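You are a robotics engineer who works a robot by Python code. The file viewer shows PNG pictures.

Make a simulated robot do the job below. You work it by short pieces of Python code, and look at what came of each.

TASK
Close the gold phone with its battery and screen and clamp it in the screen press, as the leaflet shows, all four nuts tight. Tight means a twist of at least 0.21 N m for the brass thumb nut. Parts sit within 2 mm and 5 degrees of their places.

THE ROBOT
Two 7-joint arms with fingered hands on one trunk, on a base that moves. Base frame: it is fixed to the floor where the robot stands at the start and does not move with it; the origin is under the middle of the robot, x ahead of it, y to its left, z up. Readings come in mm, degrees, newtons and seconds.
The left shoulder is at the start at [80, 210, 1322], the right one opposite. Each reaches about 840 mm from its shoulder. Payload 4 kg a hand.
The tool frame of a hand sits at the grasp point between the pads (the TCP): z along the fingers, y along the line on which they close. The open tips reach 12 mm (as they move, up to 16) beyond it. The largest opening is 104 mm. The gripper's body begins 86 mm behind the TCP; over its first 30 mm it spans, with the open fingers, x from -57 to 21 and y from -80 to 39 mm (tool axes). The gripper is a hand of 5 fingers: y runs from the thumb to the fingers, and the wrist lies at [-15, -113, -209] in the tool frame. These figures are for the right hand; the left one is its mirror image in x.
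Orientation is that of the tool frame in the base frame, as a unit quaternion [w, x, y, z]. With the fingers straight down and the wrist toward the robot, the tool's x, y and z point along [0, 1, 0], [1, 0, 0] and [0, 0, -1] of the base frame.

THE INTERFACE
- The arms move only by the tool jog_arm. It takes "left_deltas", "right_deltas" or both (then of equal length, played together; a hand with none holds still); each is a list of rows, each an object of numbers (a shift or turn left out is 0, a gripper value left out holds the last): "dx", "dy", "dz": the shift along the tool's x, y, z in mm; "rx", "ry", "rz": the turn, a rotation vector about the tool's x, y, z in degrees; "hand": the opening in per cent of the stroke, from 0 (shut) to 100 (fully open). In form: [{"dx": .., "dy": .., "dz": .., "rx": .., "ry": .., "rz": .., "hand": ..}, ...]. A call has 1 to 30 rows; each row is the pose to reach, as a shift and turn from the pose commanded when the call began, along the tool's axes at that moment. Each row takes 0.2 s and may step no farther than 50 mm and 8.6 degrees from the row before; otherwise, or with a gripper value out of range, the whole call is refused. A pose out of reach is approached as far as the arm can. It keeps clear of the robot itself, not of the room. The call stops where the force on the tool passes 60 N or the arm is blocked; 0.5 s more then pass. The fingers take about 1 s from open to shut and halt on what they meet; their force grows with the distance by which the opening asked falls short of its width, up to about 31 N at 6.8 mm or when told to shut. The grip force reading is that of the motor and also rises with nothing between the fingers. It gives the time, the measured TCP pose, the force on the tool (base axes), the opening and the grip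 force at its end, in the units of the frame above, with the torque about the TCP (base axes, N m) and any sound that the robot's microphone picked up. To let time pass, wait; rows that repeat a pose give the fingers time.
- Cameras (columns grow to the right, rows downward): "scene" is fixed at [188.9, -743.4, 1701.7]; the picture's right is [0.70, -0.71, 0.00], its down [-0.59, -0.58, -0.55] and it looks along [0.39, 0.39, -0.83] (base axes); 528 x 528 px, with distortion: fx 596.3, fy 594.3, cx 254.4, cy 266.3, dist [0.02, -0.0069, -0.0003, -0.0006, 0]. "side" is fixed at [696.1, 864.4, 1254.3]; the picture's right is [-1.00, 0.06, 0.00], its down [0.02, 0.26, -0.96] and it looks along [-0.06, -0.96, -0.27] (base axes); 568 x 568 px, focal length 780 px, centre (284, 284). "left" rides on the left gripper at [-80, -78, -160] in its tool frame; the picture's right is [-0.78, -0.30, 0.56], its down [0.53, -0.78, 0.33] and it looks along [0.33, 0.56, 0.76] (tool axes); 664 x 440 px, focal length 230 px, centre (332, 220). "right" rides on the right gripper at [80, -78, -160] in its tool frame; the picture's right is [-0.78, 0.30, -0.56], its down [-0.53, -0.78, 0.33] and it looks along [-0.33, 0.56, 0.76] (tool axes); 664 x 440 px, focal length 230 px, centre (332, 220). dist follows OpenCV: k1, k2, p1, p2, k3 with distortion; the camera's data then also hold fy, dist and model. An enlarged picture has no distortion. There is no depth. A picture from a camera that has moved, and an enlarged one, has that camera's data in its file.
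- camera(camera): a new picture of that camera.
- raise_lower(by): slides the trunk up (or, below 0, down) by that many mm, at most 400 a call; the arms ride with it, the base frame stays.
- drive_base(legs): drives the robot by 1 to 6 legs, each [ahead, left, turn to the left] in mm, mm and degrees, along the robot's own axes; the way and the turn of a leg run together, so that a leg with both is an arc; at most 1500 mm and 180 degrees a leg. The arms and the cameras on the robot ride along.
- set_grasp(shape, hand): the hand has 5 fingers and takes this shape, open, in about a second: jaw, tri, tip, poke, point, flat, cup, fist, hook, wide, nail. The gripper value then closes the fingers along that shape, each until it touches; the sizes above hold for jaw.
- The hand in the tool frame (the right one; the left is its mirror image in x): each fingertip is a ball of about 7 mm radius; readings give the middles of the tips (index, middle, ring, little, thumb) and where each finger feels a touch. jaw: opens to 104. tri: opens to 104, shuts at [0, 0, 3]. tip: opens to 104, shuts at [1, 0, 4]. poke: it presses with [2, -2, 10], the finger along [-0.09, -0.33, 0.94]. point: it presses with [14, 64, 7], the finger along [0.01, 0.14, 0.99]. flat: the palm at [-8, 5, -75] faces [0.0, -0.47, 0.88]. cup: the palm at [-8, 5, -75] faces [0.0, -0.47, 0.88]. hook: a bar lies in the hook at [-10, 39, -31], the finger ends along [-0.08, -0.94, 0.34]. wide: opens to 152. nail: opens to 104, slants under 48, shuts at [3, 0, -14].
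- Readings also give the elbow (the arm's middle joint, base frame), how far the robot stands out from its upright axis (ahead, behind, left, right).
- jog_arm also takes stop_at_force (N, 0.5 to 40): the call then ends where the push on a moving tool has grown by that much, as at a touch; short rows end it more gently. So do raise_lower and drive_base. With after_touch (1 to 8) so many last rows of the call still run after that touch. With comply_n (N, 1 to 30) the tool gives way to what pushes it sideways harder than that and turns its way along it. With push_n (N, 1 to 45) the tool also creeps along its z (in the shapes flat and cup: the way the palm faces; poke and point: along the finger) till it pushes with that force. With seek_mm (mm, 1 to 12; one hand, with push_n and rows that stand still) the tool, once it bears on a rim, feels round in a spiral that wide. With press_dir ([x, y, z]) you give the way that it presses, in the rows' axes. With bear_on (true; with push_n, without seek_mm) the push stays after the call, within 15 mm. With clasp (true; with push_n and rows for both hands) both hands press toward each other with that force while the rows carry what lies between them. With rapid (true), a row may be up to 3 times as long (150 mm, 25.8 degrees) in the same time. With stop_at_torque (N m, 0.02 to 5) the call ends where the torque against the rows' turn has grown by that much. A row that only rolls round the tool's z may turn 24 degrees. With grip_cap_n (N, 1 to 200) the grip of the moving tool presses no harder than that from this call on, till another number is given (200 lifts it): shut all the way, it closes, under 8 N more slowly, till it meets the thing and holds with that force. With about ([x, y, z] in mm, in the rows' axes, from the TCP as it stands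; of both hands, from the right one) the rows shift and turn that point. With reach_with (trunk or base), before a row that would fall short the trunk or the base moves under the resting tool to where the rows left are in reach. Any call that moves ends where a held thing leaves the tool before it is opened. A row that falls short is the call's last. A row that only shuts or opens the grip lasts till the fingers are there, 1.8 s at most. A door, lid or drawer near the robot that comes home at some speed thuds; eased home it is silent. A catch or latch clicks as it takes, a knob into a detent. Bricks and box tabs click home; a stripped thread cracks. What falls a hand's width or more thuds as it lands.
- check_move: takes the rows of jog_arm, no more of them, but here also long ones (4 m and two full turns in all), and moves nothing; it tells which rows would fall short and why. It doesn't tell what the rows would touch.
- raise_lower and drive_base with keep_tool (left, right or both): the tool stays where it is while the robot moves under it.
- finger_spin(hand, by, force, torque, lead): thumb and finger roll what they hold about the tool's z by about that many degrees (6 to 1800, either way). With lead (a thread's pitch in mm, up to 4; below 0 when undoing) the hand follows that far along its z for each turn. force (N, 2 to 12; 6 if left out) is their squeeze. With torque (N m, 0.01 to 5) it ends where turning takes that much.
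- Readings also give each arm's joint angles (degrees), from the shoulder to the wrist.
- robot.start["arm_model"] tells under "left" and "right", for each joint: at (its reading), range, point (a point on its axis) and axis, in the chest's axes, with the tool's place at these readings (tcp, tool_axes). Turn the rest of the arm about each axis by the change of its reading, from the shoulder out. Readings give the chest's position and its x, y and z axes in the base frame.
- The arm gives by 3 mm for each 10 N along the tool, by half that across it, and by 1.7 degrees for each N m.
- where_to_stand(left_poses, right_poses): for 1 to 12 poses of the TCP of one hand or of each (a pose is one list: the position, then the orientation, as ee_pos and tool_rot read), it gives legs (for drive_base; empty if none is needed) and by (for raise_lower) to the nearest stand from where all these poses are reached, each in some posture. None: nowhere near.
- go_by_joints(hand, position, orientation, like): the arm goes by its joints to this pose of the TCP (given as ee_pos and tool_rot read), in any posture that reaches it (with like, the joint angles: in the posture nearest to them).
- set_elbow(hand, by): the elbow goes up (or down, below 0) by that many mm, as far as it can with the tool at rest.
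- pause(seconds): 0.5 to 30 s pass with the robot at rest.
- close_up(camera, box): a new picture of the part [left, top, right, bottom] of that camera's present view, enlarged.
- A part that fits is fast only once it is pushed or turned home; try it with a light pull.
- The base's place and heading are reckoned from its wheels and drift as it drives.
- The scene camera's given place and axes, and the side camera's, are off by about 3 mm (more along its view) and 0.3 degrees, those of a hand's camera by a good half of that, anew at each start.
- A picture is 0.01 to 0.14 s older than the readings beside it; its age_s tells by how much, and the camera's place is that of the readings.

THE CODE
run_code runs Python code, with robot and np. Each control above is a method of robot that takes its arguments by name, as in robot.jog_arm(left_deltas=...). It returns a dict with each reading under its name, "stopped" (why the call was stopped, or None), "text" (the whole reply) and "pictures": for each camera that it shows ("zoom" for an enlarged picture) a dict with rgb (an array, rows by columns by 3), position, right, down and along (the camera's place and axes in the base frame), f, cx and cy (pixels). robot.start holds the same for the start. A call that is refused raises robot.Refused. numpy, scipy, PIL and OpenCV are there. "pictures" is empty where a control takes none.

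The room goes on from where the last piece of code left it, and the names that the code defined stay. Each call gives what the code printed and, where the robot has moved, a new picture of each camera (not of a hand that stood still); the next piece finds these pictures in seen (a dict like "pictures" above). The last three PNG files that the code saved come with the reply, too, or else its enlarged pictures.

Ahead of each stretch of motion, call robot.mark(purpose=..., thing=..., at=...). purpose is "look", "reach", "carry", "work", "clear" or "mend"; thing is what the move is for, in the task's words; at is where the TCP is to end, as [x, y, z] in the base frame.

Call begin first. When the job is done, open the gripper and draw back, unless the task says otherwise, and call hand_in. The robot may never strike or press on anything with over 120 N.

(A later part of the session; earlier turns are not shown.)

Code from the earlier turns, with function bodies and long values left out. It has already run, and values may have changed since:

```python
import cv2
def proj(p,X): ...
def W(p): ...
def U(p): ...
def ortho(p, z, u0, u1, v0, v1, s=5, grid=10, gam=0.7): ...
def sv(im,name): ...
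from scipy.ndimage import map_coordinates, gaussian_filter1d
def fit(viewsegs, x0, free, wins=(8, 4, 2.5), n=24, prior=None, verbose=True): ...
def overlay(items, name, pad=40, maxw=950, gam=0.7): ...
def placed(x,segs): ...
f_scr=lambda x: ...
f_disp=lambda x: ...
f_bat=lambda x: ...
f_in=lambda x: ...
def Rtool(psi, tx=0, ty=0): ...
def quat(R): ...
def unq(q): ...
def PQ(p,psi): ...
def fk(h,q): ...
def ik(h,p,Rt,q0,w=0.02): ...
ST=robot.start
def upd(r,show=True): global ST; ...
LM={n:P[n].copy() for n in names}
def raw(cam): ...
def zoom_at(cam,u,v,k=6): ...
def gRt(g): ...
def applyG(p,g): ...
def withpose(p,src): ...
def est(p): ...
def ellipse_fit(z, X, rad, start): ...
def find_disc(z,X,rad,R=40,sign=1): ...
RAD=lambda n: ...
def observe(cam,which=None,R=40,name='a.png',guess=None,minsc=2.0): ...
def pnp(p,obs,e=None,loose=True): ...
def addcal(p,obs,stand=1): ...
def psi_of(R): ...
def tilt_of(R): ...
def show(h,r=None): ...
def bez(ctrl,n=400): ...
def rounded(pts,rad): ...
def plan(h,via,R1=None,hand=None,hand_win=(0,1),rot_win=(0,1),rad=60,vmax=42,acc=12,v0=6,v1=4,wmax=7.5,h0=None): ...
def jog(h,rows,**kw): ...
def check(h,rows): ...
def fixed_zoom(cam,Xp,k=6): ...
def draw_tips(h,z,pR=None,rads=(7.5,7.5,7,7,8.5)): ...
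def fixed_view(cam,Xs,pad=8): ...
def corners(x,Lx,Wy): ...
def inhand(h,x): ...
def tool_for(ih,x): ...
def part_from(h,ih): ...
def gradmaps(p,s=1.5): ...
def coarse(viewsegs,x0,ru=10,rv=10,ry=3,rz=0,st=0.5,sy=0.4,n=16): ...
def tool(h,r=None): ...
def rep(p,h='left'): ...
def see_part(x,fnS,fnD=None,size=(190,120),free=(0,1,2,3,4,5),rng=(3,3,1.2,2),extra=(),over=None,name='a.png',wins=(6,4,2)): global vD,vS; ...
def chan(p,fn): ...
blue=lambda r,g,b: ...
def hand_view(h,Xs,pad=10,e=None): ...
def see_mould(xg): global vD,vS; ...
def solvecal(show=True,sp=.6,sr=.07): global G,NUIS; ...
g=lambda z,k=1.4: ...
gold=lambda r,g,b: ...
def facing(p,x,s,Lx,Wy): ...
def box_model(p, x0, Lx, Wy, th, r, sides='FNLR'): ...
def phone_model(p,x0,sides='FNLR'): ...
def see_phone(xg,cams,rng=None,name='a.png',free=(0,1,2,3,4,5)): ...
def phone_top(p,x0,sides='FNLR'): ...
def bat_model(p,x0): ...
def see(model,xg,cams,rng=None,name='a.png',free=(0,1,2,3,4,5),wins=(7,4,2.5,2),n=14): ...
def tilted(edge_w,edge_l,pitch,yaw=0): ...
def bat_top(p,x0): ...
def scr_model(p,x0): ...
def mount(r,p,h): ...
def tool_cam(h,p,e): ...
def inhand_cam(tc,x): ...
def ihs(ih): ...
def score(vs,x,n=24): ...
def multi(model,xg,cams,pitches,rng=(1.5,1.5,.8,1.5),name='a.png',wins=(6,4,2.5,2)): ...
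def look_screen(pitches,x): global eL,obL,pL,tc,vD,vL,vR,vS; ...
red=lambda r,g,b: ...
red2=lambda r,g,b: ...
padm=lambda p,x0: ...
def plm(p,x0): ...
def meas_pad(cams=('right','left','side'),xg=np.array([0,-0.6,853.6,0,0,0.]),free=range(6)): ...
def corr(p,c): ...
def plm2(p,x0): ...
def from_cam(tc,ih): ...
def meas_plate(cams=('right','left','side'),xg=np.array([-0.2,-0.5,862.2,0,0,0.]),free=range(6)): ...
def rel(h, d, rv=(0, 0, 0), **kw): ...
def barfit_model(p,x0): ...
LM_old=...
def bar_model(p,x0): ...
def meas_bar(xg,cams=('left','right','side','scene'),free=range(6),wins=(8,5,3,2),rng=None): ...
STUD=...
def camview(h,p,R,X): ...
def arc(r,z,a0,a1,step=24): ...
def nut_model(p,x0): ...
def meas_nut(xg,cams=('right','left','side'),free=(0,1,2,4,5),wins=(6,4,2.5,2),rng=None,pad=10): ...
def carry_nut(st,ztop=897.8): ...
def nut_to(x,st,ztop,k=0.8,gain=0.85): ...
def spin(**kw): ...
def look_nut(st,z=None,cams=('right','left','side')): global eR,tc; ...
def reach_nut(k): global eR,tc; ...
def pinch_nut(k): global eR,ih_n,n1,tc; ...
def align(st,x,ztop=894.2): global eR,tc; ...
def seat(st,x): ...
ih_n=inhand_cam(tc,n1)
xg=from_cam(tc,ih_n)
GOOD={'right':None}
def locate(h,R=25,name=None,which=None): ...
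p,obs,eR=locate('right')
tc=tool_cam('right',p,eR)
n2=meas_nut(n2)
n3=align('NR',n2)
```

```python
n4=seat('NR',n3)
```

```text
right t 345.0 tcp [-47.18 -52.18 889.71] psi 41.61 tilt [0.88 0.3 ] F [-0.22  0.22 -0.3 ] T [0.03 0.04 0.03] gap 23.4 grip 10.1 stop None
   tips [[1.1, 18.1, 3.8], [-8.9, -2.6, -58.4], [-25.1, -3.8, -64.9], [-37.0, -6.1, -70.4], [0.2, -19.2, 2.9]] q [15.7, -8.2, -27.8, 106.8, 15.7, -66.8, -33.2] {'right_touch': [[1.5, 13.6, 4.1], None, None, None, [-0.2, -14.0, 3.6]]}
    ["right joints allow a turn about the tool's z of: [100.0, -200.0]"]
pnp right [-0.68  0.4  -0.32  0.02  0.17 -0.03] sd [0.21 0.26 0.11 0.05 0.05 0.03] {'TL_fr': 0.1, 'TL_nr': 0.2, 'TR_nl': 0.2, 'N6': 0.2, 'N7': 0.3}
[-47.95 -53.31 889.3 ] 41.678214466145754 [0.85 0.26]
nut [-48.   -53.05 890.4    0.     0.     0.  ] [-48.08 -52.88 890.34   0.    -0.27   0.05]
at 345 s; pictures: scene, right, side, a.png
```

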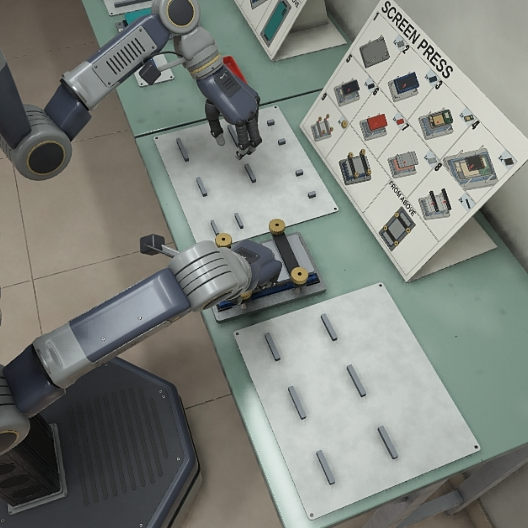

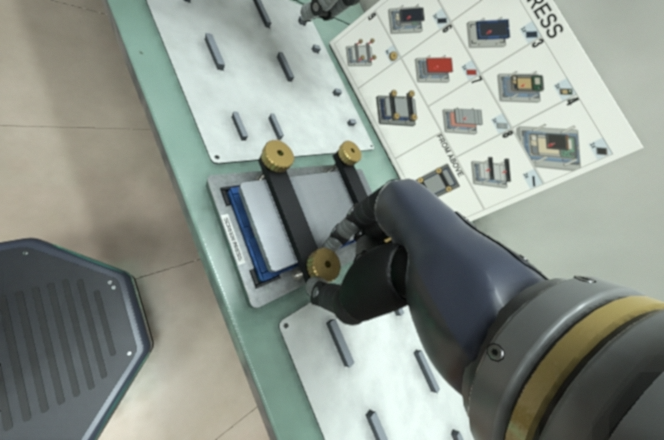

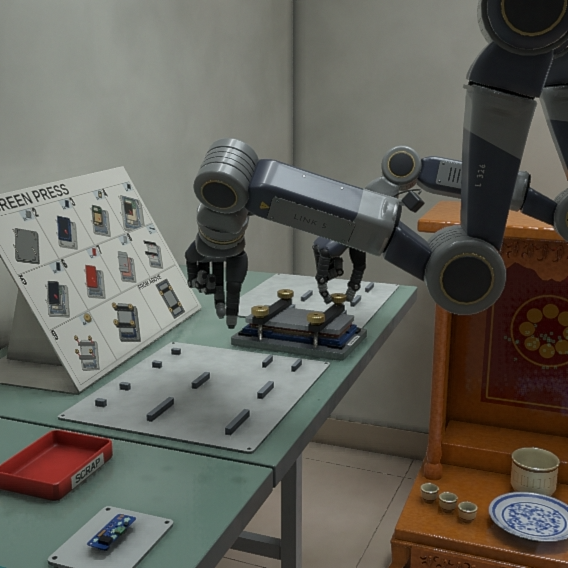

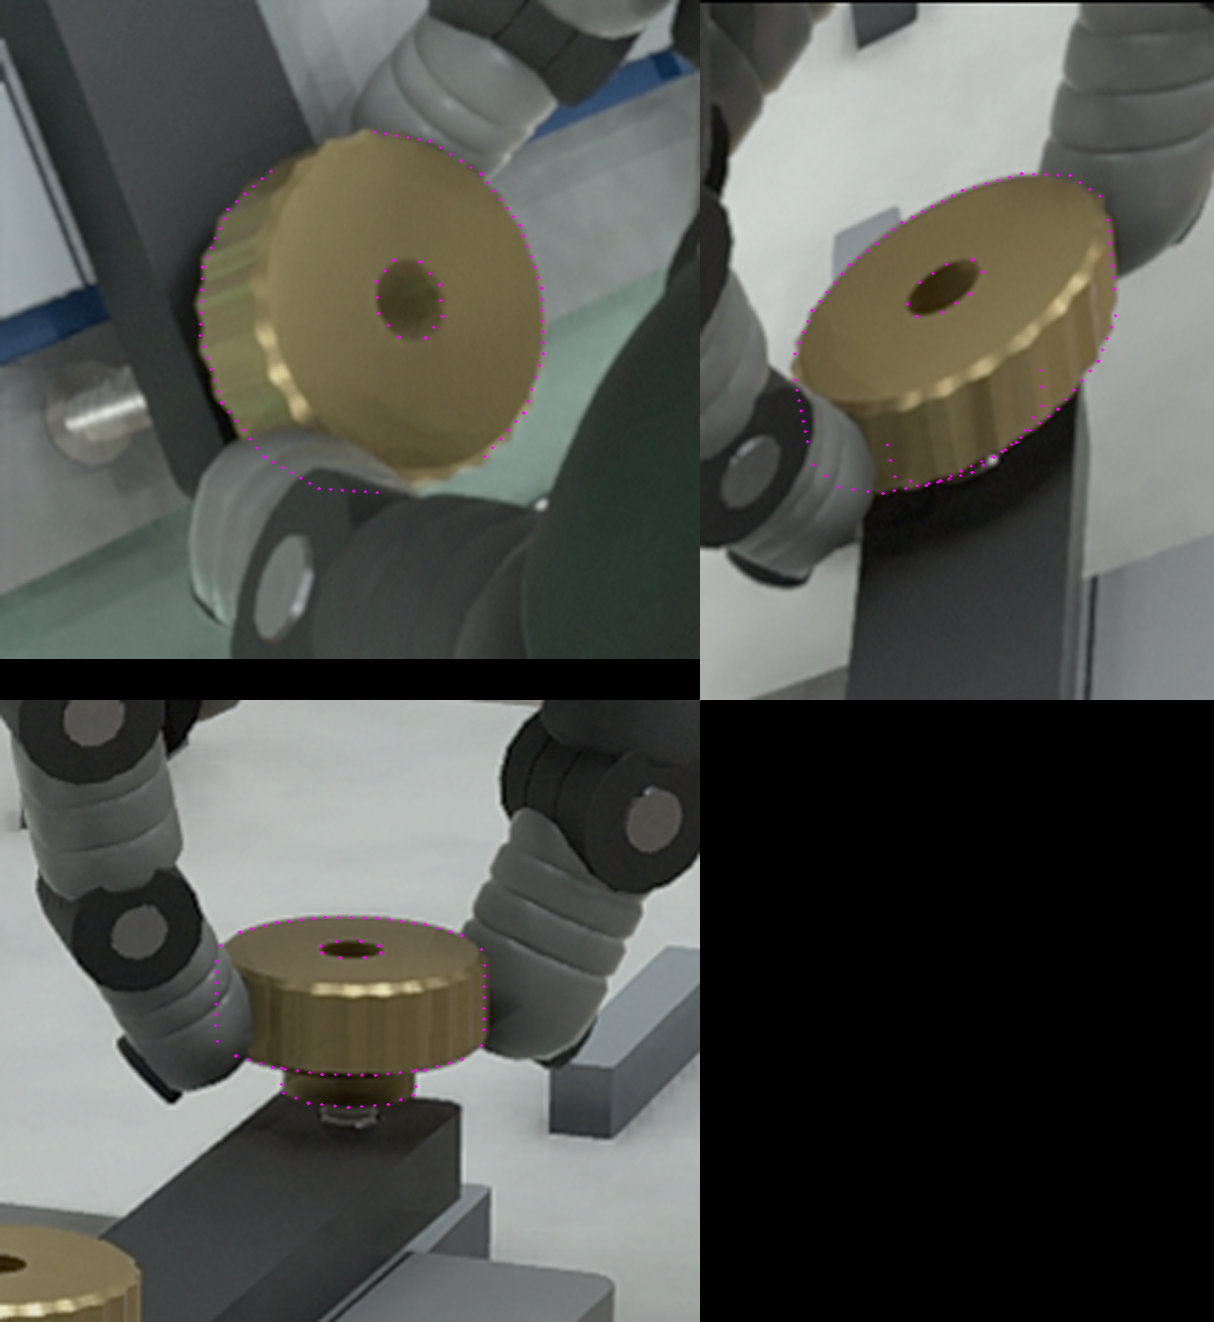

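```python
robot.mark(purpose='work',thing='brass thumb nut',at=rep(np.r_[STUD['NR'],886.0],'right'))
r=spin(by=1040,force=6,torque=0.08,lead=1.15)
n5=look_nut('NR',886.9)
```

```text
right t 394.6 tcp [-46.92 -54.28 886.51] psi 41.61 tilt [0.88 0.3 ] F [-1.3  -0.31  0.1 ] T [-0.   -0.02  0.04] gap 30.4 grip 0.1 stop None
   tips [[5.4, 22.2, 4.2], [-8.7, -2.4, -51.0], [-24.3, -6.0, -59.2], [-37.0, -6.7, -64.4], [-5.4, -21.9, 2.3]] q [15.8, -8.4, -27.7, 106.2, 15.8, -66.1, -33.7] {}
   dt 49.6 ['fingers rolled: 1039.0', 'strokes: 25']
pnp right [ 1.05 -0.01  0.31  0.05 -0.   -0.12] sd [0.2  0.25 0.11 0.05 0.05 0.03] {'TL_fr': 0.1, 'TL_nr': 0.2, 'TR_nl': 0.1, 'N6': 0.2, 'N7': 0.2}
[-48.01 -53.36 885.45] 41.695021081071914 [0.86 0.27]
nut [-48.   -53.05 886.9    0.     0.     0.  ] [-48.08 -52.96 886.63   0.    -0.18   0.1 ]
at 395 s; pictures: scene, right, side, a.png
```

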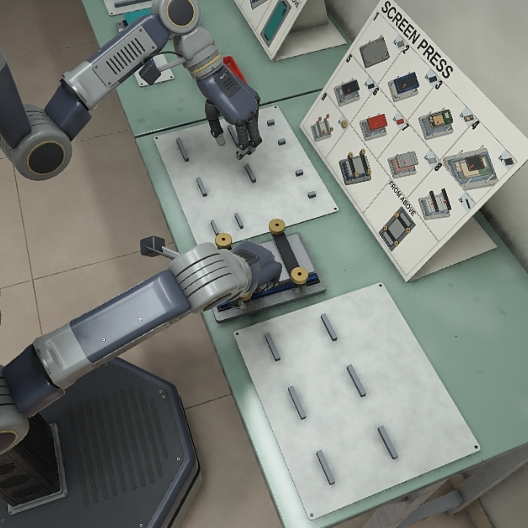

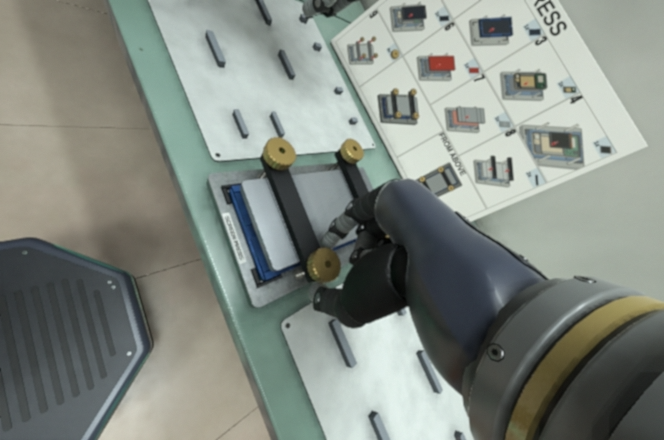

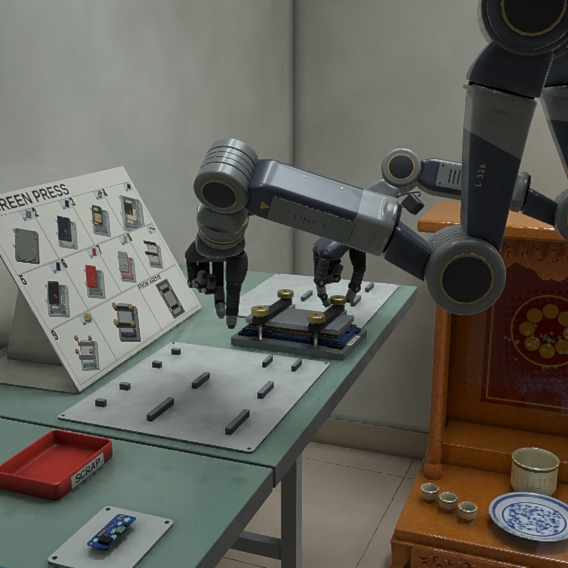

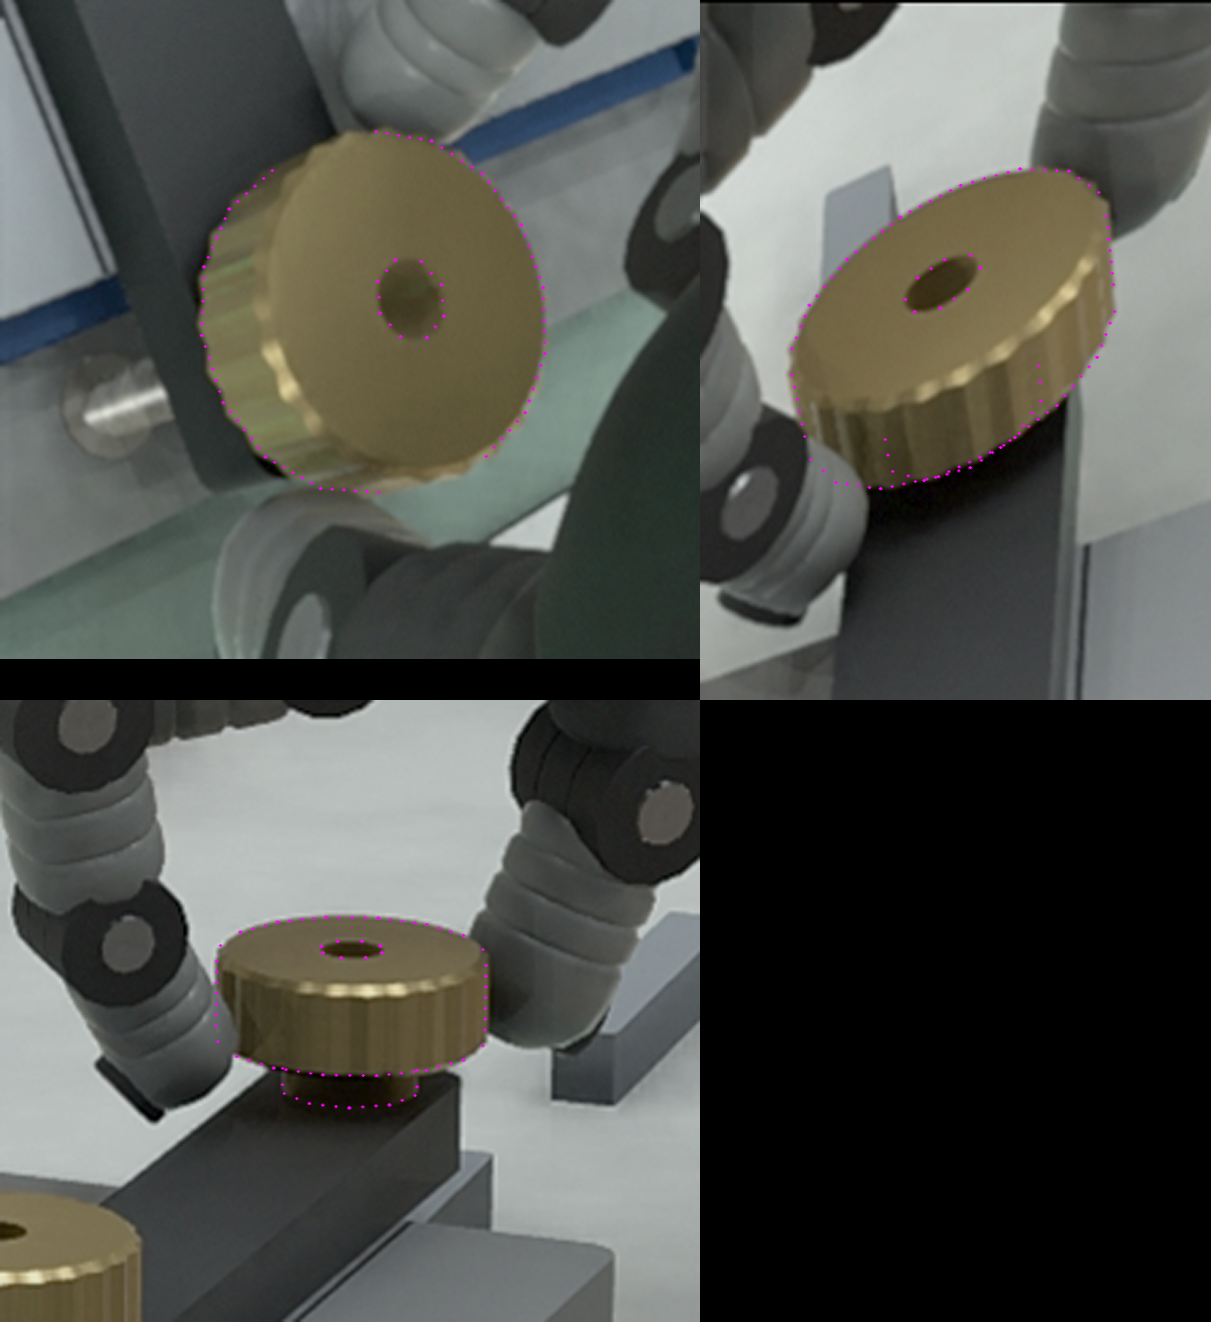

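```python
r=spin(by=120,force=10,torque=0.15,lead=1.0)
print(r['text'])
n6=look_nut('NR',886.5)
```

```text
right t 413.2 tcp [-47.85 -53.52 885.91] psi 11.54 tilt [0.87 0.21] F [-0.13  0.05 -0.5 ] T [ 0.02 -0.02  0.01] gap 32.1 grip 0.1 stop None
   tips [[-0.2, 23.1, 3.9], [-9.1, -3.7, -46.4], [-25.4, -7.4, -56.1], [-36.1, -9.2, -62.3], [0.5, -24.4, 2.9]] q [9.9, -12.3, -33.7, 108.0, -14.3, -60.4, 12.0] {}
   dt 18.6 ['fingers rolled: 120.0', 'strokes: 4']
time_s: 413.2
left_ee_pos: [714.6, -177.2, 927.8]
left_tool_rot: [0.004, 0.997, 0.078, 0.0]
left_force: [0.4, 0.0, -0.4]
left_mean force: [-0.07, -0.07, 0.15]
left_wrist_torque: [0.0, 0.01, 0.01]
left_finger_gap: 29.9
left_grasp_force: 0.1
left_shape: tri
left_fingertips: [[-9.2, 21.9, 4.1], [8.2, 22.5, 2.9], [25.5, -7.4, -55.2], [35.9, -7.6, -62.5], [-0.2, -22.7, 3.0]]
left_joint angles: [12.4, 14.2, 7.0, 93.6, 34.2, -94.9, -67.1]
left_elbow: [431.0, -28.7, 1028.2]
right_ee_pos: [533.8, -391.0, 885.4]
right_tool_rot: [0.006, 0.792, 0.611, 0.005]
right_force: [-0.1, 0.1, -0.5]
right_mean force: [0.15, 0.06, -0.3]
right_wrist_torque: [0.01, -0.03, 0.01]
right_finger_gap: 32.1
right_grasp_force: 0.1
right_shape: tip
right_fingertips: [[-0.2, 23.1, 3.9], [-9.1, -3.7, -46.4], [-25.4, -7.4, -56.1], [-36.1, -9.2, -62.3], [0.5, -24.4, 2.9]]
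right_joint angles: [9.9, -12.3, -33.7, 108.0, -14.3, -60.4, 12.0]
right_elbow: [121.2, -351.3, 1034.2]
trunk travel left (down, up): [-697.0, 143.0]
robot x, y, heading: [216.8, -164.1, -26.5]
stands out: [516.0, 270.0, 371.0, 284.0]
chest position: [216.5, -166.1, 1322.4]
chest axes: [[0.8954, -0.4452, -0.0016], [0.4452, 0.8954, -0.0004], [0.0016, -0.0004, 1.0]]
fingers rolled: 120.0
strokes: 4
pnp right [-0.81  0.25 -1.14  0.09  0.02  0.01] sd [0.19 0.15 0.1  0.03 0.04 0.03] {'TL_fr': 0.1, 'TL_nr': 0.2, 'TR_nl': 0.3, 'N6': 0.2, 'N7': 0.3}
[-48.55 -52.85 885.47] 11.597876276417441 [0.93 0.19]
nut [-48.   -53.05 886.5    0.     0.     0.  ] [-48.1  -52.9  886.47   0.    -0.14   0.12]
at 413 s; pictures: scene, right, side, a.png
```

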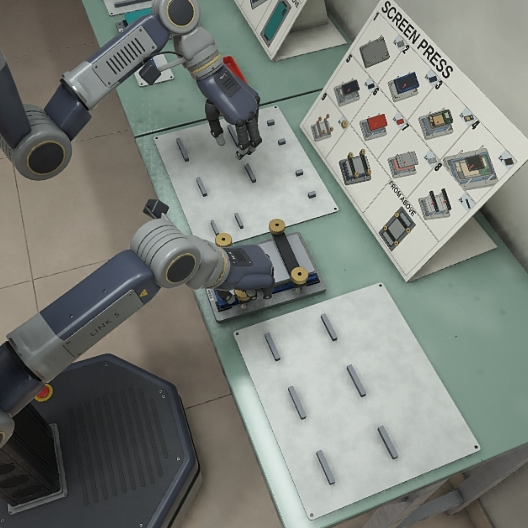

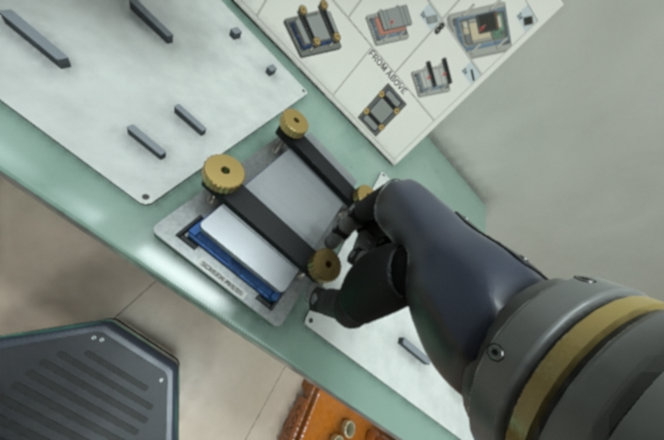

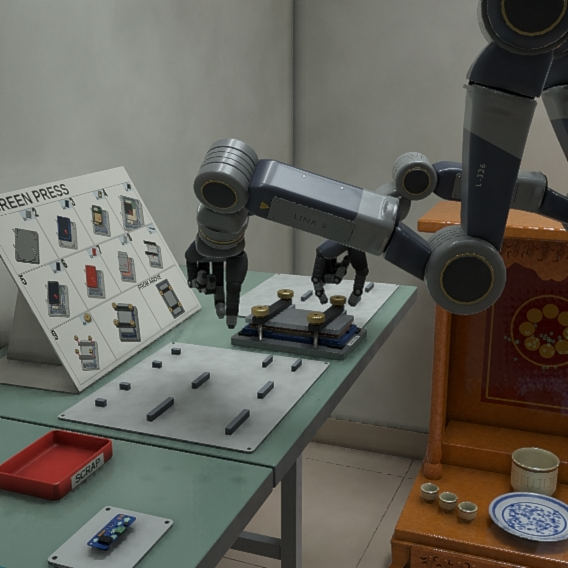

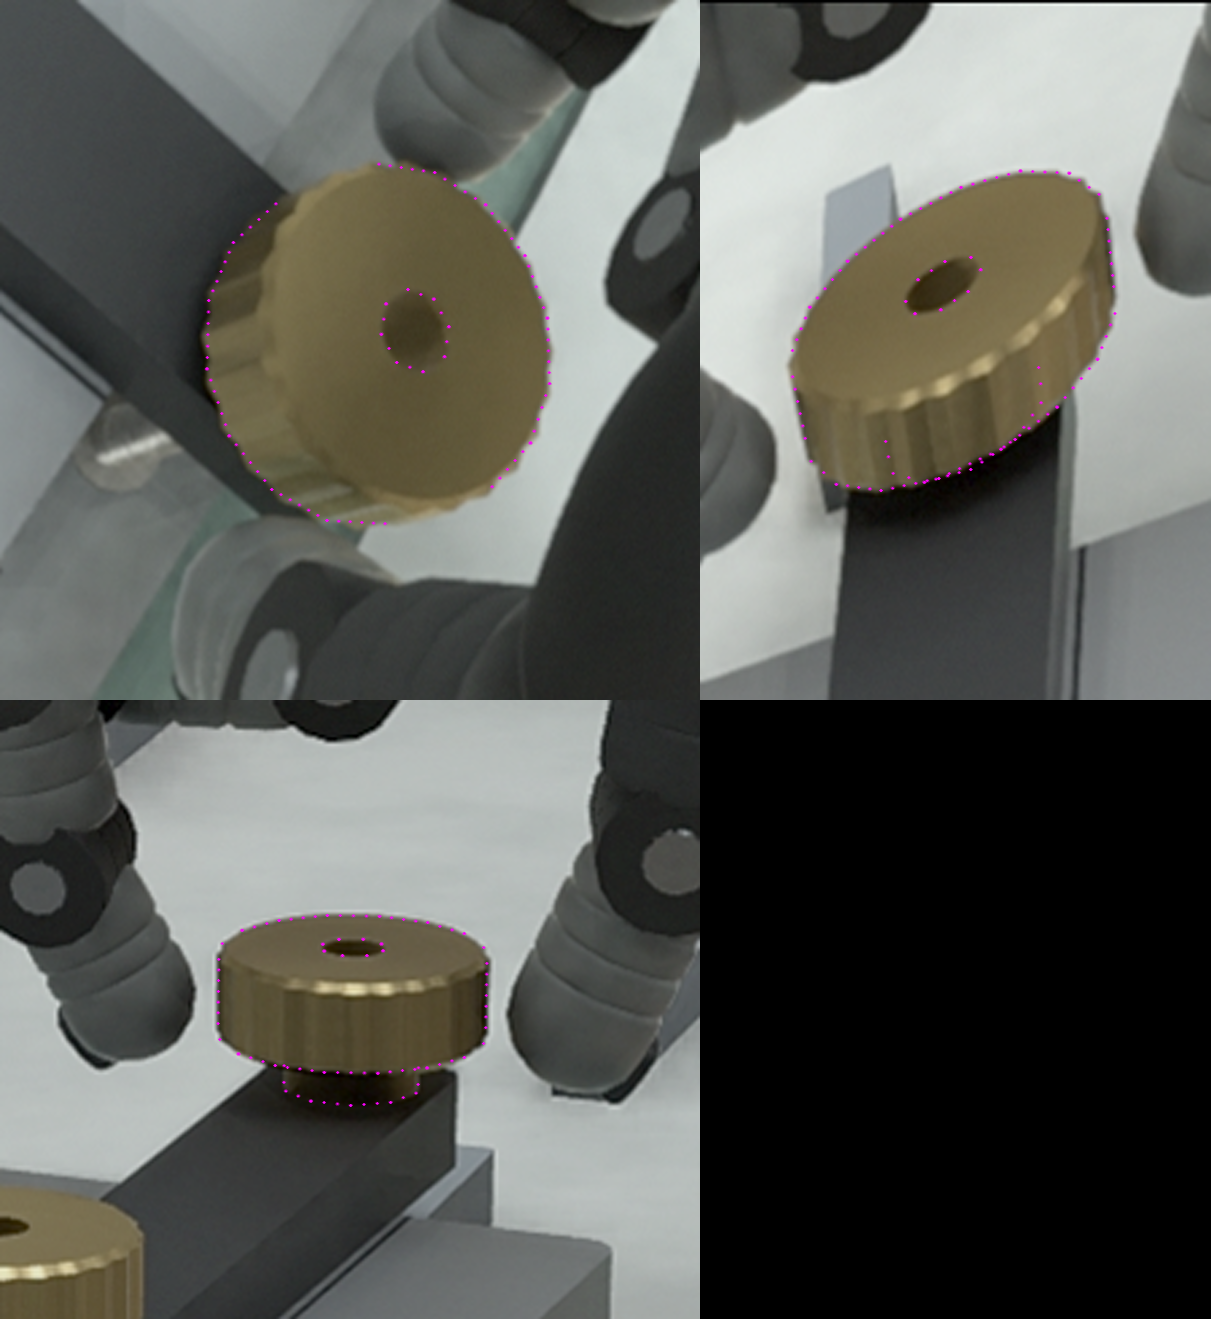

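```python
def tz(r=None):
    r=r or ST; return r['right_wrist_torque'][2]
def knurl(name='a.png',st='NR'):
    X=np.r_[STUD[st],882]; cs=[X+[a,b,c] for a in(-17,17) for b in(-17,17) for c in(8,-12)]
    v=fixed_view('side',cs,pad=4); return v
K0=knurl()
r=jog('right',[{'hand':15}],grip_cap_n=25)
r=jog('right',[{'rz':a} for a in (3,7,11,15,19,22,24)],stop_at_torque=0.2)
K1=knurl()
print([robot.camera(camera='side').get('right_wrist_torque') for i in range(3)])
sv(np.hstack([cv2.resize(k['rgb'],None,fx=3,fy=3,interpolation=cv2.INTER_CUBIC) for k in (K0,K1)]),'a.png')
```

```text
right t 414.5 tcp [-48.03 -53.16 885.51] psi 11.61 tilt [0.87 0.21] F [-0.72  0.09 -0.3 ] T [-0.02 -0.01  0.06] gap 20.9 grip 24.6 stop None
   tips [[-0.3, 16.9, 5.1], [-7.5, -3.6, -53.3], [-25.5, -7.2, -60.2], [-36.0, -8.0, -66.5], [-1.5, -18.4, 2.9]] q [9.9, -12.3, -33.7, 108.0, -14.2, -60.3, 12.0] {'right_touch': [[-0.3, 14.0, 4.4], None, None, None, [-0.2, -14.2, 2.8]]}
    ["right joints allow a turn about the tool's z of: [80.0, -230.0]"]
right t 416.4 tcp [-47.46 -54.1  885.31] psi -12.58 tilt [0.8 0.1] F [-1.85 -4.6   0.2 ] T [ 0.02 -0.    0.04] gap 20.6 grip 22.0 stop None
   tips [[2.8, 16.9, 4.7], [-8.6, -2.5, -59.1], [-25.3, -5.0, -66.3], [-36.7, -5.6, -70.3], [0.8, -18.5, 3.4]] q [9.4, -7.6, -45.0, 104.3, -33.2, -72.8, 49.0] {'right_touch': [[1.8, 12.6, 3.9], None, None, None, [2.3, -13.9, 3.5]]}
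    ["right joints allow a turn about the tool's z of: [50.0, -250.0]"]
[None, None, None]
at 416 s; pictures: scene, right, side, a.png
```

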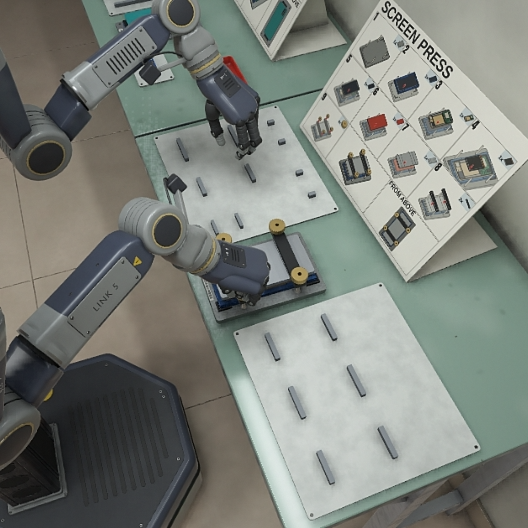

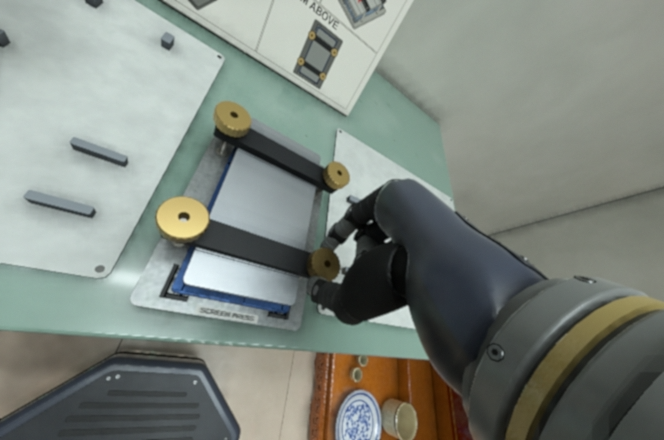

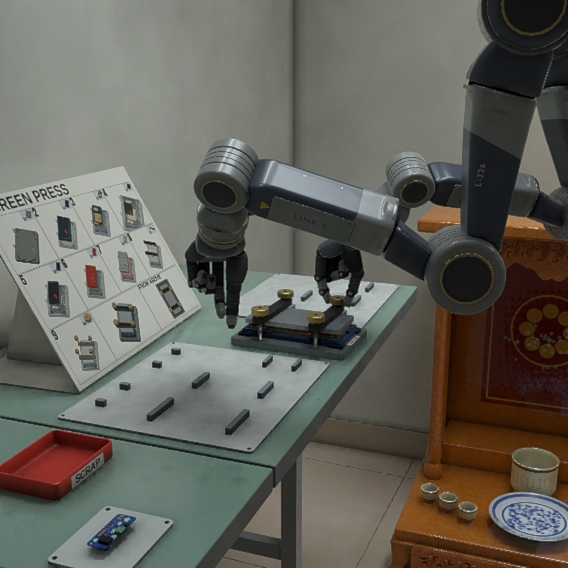

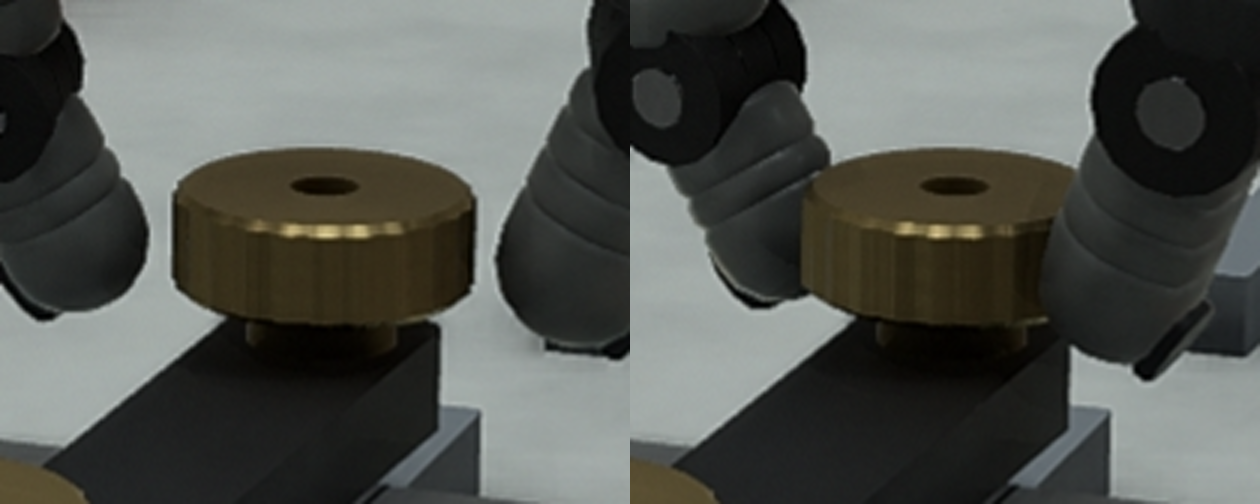

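```python
GOOD['right']=['TL_fr','TL_nr','TR_nl','N6','N7','N5','TR_fl']
p,obs,eR=locate('right'); tc=tool_cam('right',p,eR); print(tc[0], psi_of(tc[1]), tilt_of(tc[1]))
p,obs,eL=locate('left')
for st in STUD: meas_nut(np.r_[STUD[st],886.8,0,0,0],cams=('right','left','side'))
meas_bar(np.array([-48.05,0,871.8,0,0.,0.]),cams=('left','right','side'))
meas_bar(np.array([48.05,0,871.9,0,0.,0.]),cams=('left','right','side','scene'))
PL2=meas_plate(cams=('right','left','side','scene'))
v=fixed_view('side',[[a,b,c] for a in(-100,100) for b in(-60,60) for c in (833,890)])
sv(cv2.resize((255*(v['rgb']/255.)**.6).astype(np.uint8),None,fx=1.8,fy=1.8,interpolation=cv2.INTER_CUBIC),'b.png')
```

```text
pnp right [-1.05 -0.26 -0.81  0.04  0.07  0.  ] sd [0.12 0.11 0.07 0.02 0.03 0.02] {'TL_fr': 0.1, 'TL_nr': 0.3, 'TR_nl': 0.4, 'N6': 0.1, 'N7': 0.3, 'N5': 0.1, 'TR_fl': 0.2}
[-48.46 -53.87 885.15] -12.499150362453488 [0.79 0.01]
pnp left [ 0.6   0.86 -0.24  0.11 -0.03 -0.17] sd [0.19 0.11 0.07 0.01 0.03 0.01] {'TL_fl': 0.0, 'TL_nr': 0.2, 'TR_fl': 0.1, 'TR_fr': 0.1, 'TR_nl': 0.4, 'N5': 0.1, 'N6': 0.2, 'N7': 0.2}
nut [-48.05  53.08 886.8    0.     0.     0.  ] [-48.15  53.06 886.97   0.    -0.85  -0.22]
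nut [ 48.01  53.02 886.8    0.     0.     0.  ] [ 47.86  53.11 886.9    0.    -0.62  -0.28]
nut [-48.   -53.05 886.8    0.     0.     0.  ] [-48.17 -52.87 886.47   0.    -0.14  -0.11]
nut [ 48.04 -53.05 886.8    0.     0.     0.  ] [ 47.86 -52.97 887.07   0.    -0.29  -0.31]
   [(10, 0.3, 0.3), (12, -0.2, 0.2), (13, -0.2, 0.5), (10, 0.4, 0.5), (13, -0.4, 0.4), (8, 0.7, 0.7), (9, -0.4, 0.4), (14, 0.5, 0.5), 0, (4, -1.2, 1.2), (10, -0.3, 0.3), (5, 0.1, 1.1), (9, 1.0, 1.0), (14, -0.3, 0.4), (13, 0.3, 0.8), (9, 0.8, 0.8), (14, -0.1, 0.1)]
[-48.05   0.   871.8    0.     0.     0.  ] [-47.29  -0.32 870.9    0.35   0.98   0.69]
   [(10, 0.3, 0.3), (14, 0.5, 0.5), (14, -0.4, 0.4), (9, -0.4, 0.9), (11, -0.4, 0.4), (5, 0.6, 0.6), (9, 0.1, 0.1), (14, 0.8, 0.8), (7, 0.6, 0.7), (6, -0.1, 0.2), (13, -0.7, 0.9), (10, 0.1, 0.2), (14, 0.3, 0.3), (13, -0.2, 0.2), (7, 0.5, 0.5), (13, -0.2, 0.2), (14, 0.2, 0.2), (11, 0.1, 0.1), (13, -0.0, 0.1), (1, 0.3, 0.3), (14, 0.1, 0.1), (13, -0.0, 0.2), (7, -1.3, 1.3)]
[ 48.05   0.   871.9    0.     0.     0.  ] [ 48.47   0.14 871.73  -0.26   0.02   0.25]
   [(14, -0.1, 0.1), (14, -0.1, 0.1), (11, -0.4, 0.4), (12, -0.7, 0.7), (13, -0.1, 0.1), (13, -1.3, 1.3), (8, -0.1, 0.1), (8, 0.1, 0.2), (6, -0.0, 0.3), (14, 0.1, 0.1), (9, -0.2, 0.2), (7, 0.4, 0.4), (14, -0.3, 0.3), (7, 0.4, 0.4), (7, 0.0, 0.1), (8, -0.9, 0.9)]
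[ -0.2  -0.5 862.2   0.    0.    0. ] [  0.14  -0.35 861.75   0.38   0.04  -0.19]
at 416 s; pictures: a.png, b.png
```

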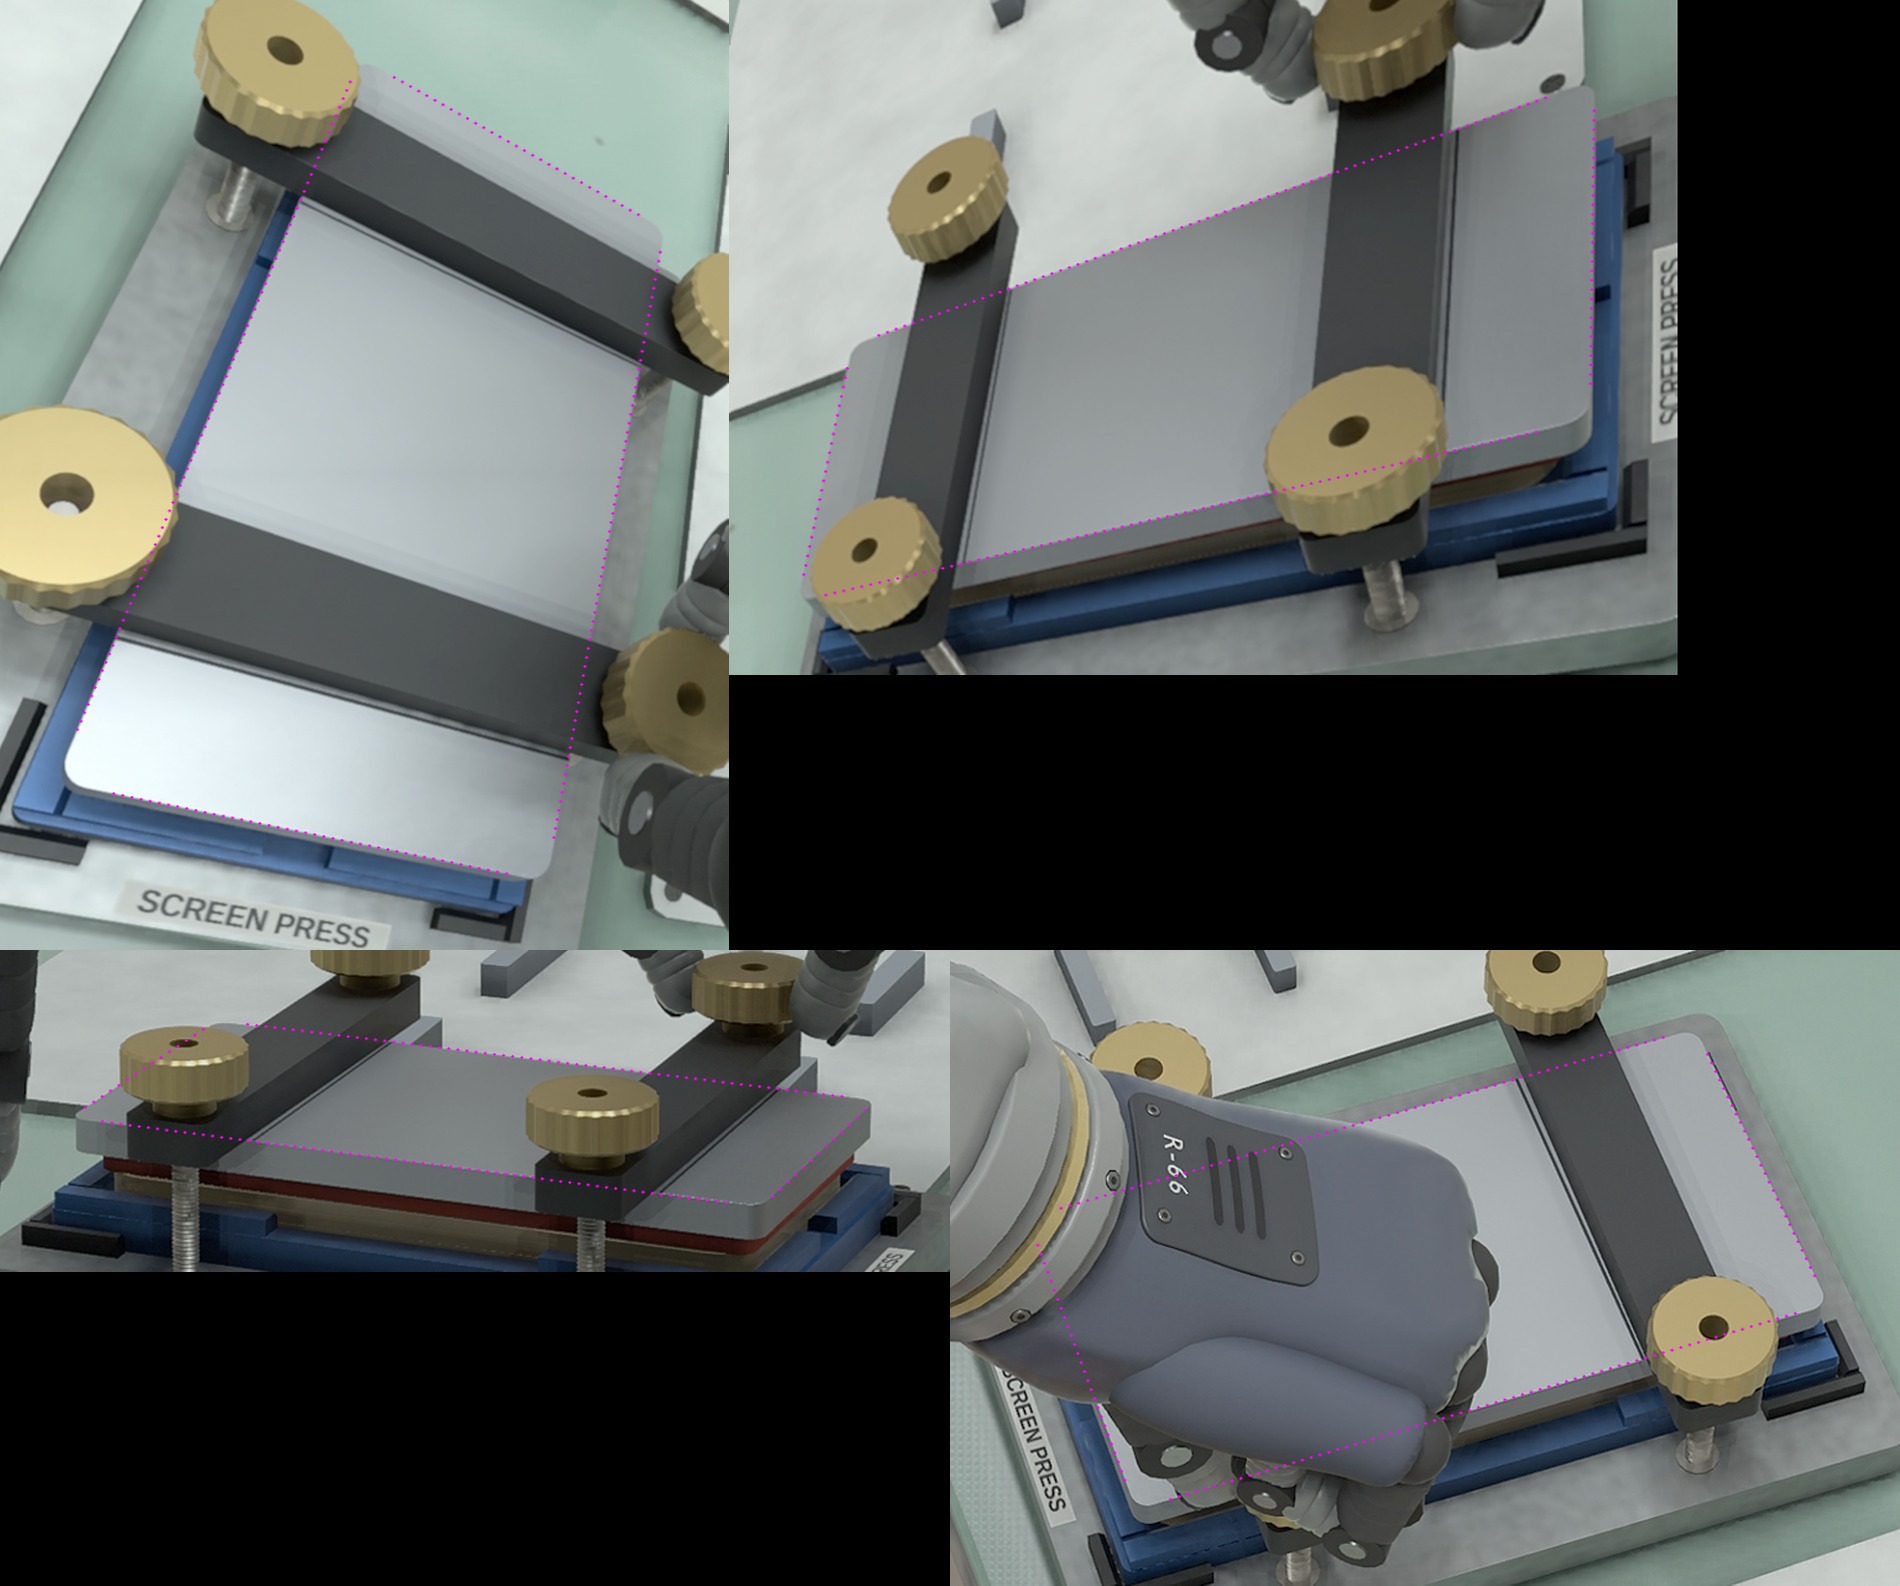

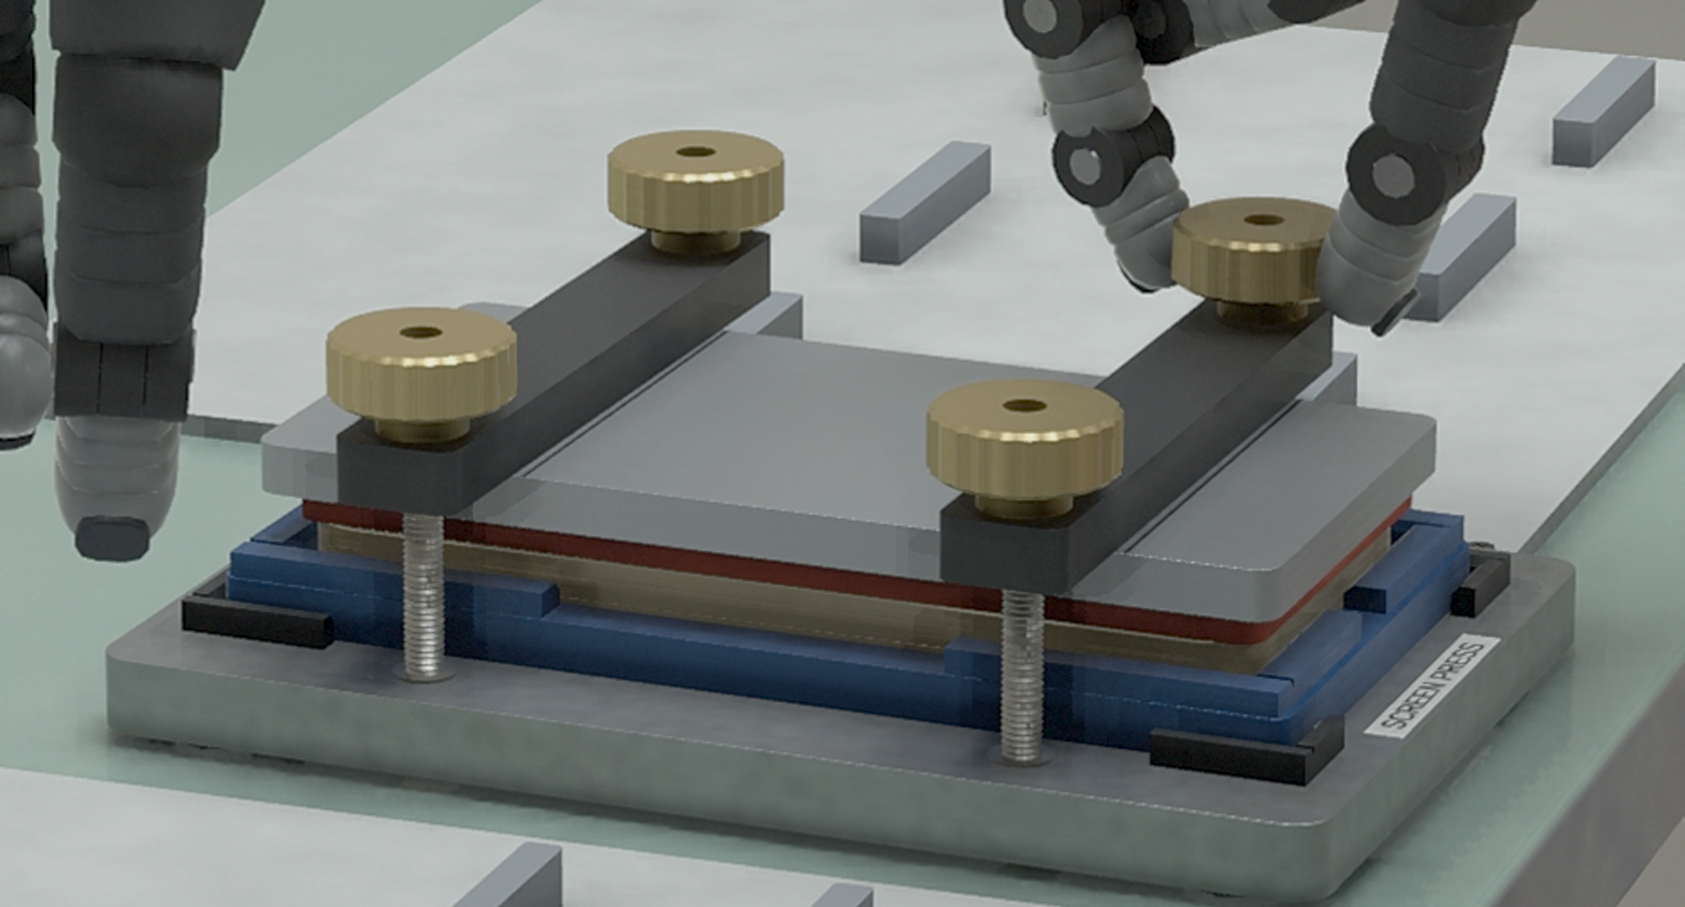

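```python
def unwrap(v,st,ztop,span=55):
    c=U(v['position'])-np.r_[STUD[st],ztop]; az=np.degrees(np.arctan2(c[1],c[0]))
    a=np.arange(round(az)-span,round(az)+span,0.5); zs=np.linspace(ztop-8,ztop-2.5,12)
    X=np.stack([STUD[st][0]-0.1+13.8*np.cos(np.radians(a))[None]+0*zs[:,None],STUD[st][1]+13.8*np.sin(np.radians(a))[None]+0*zs[:,None],zs[:,None]+0*a[None]],-1)
    uv=(proj(v,W(X.reshape(-1,3)))-.5).astype(np.float32).reshape(len(zs),len(a),2)
    g=cv2.remap(v['rgb'].astype(np.float32),uv[...,0],uv[...,1],cv2.INTER_CUBIC).mean((0,2))
    return a,np.log(g)-gaussian_filter1d(np.log(g),20)
import matplotlib; matplotlib.use('Agg'); import matplotlib.pyplot as plt
fig,ax=plt.subplots(2,1,figsize=(12,7))
for K,l in((K0,'before'),(K1,'after')):
    a,g=unwrap(K,'NR',886.47); ax[0].plot(a,g,label=l)
    Ns=np.arange(12,60); amp=[abs((g*np.hanning(len(g))*np.exp(1j*n*np.radians(a))).sum()) for n in Ns]; ax[1].plot(Ns,amp)
ax[0].legend(); fig.savefig('a.png')
```

```text
Traceback (most recent call last):
  File "code149", line 8, in <module>
    import matplotlib; matplotlib.use('Agg'); import matplotlib.pyplot as plt
    ^^^^^^^^^^^^^^^^^
ModuleNotFoundError: No module named 'matplotlib'
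at 416 s; pictures: none, as the robot has not moved
```

```python
im=np.full((500,1400,3),255,np.uint8)
for K,col in((K0,(0,0,255)),(K1,(255,0,0))):
    a,g=unwrap(K,'NR',886.47)
    cv2.polylines(im,[np.c_[(a-a[0])*12.5,250-g*1200].astype(np.int32)],False,col,1,cv2.LINE_AA)
    Ns=np.arange(12,60); amp=np.array([abs((g*np.hanning(len(g))*np.exp(1j*n*np.radians(a))).sum()) for n in Ns]); print(Ns[amp.argmax()],amp.round(1))
    for n in (20,22,24): print(n,np.degrees(np.angle((g*np.hanning(len(g))*np.exp(1j*n*np.radians(a))).sum()))/n)
sv(im,'a.png')
v=hand_view('right',[np.r_[STUD['NL'],887]+[a,b,c] for a in(-16,16) for b in(-16,16) for c in(0,-10)],e=eR)
o=ortho(v,886.0,-68,-28,33,73,s=18,grid=10); sv(o,'b.png')
```

```text
15 [1.6 1.6 1.7 1.7 1.7 1.5 1.2 1.  0.9 0.9 0.9 0.7 0.5 0.2 0.4 0.8 1.  1.2 1.2 1.2 1.2 1.3 1.4 1.5 1.4 1.3 1.1 0.9 0.7 0.5 0.3 0.2 0.2 0.2 0.2 0.3 0.4 0.4 0.4
 0.4 0.4 0.4 0.5 0.5 0.4 0.4 0.3 0.3]
20 3.691296348592618
22 -5.111664656424767
24 4.255055437702009
14 [5.  5.8 6.  5.6 4.7 3.3 1.9 1.7 2.9 4.1 4.8 4.8 4.3 3.4 2.5 1.6 1.  0.7 0.9 1.1 1.4 1.5 1.4 1.1 0.7 0.3 0.6 0.9 0.9 0.7 0.4 0.5 0.8 0.9 0.8 0.7 0.7 0.9 1.2
 1.2 1.1 0.9 0.6 0.4 0.3 0.1 0.1 0.2]
20 5.19165891853501
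22 -0.8233500197110346
24 -6.62586297639321
at 416 s; pictures: a.png, b.png
```

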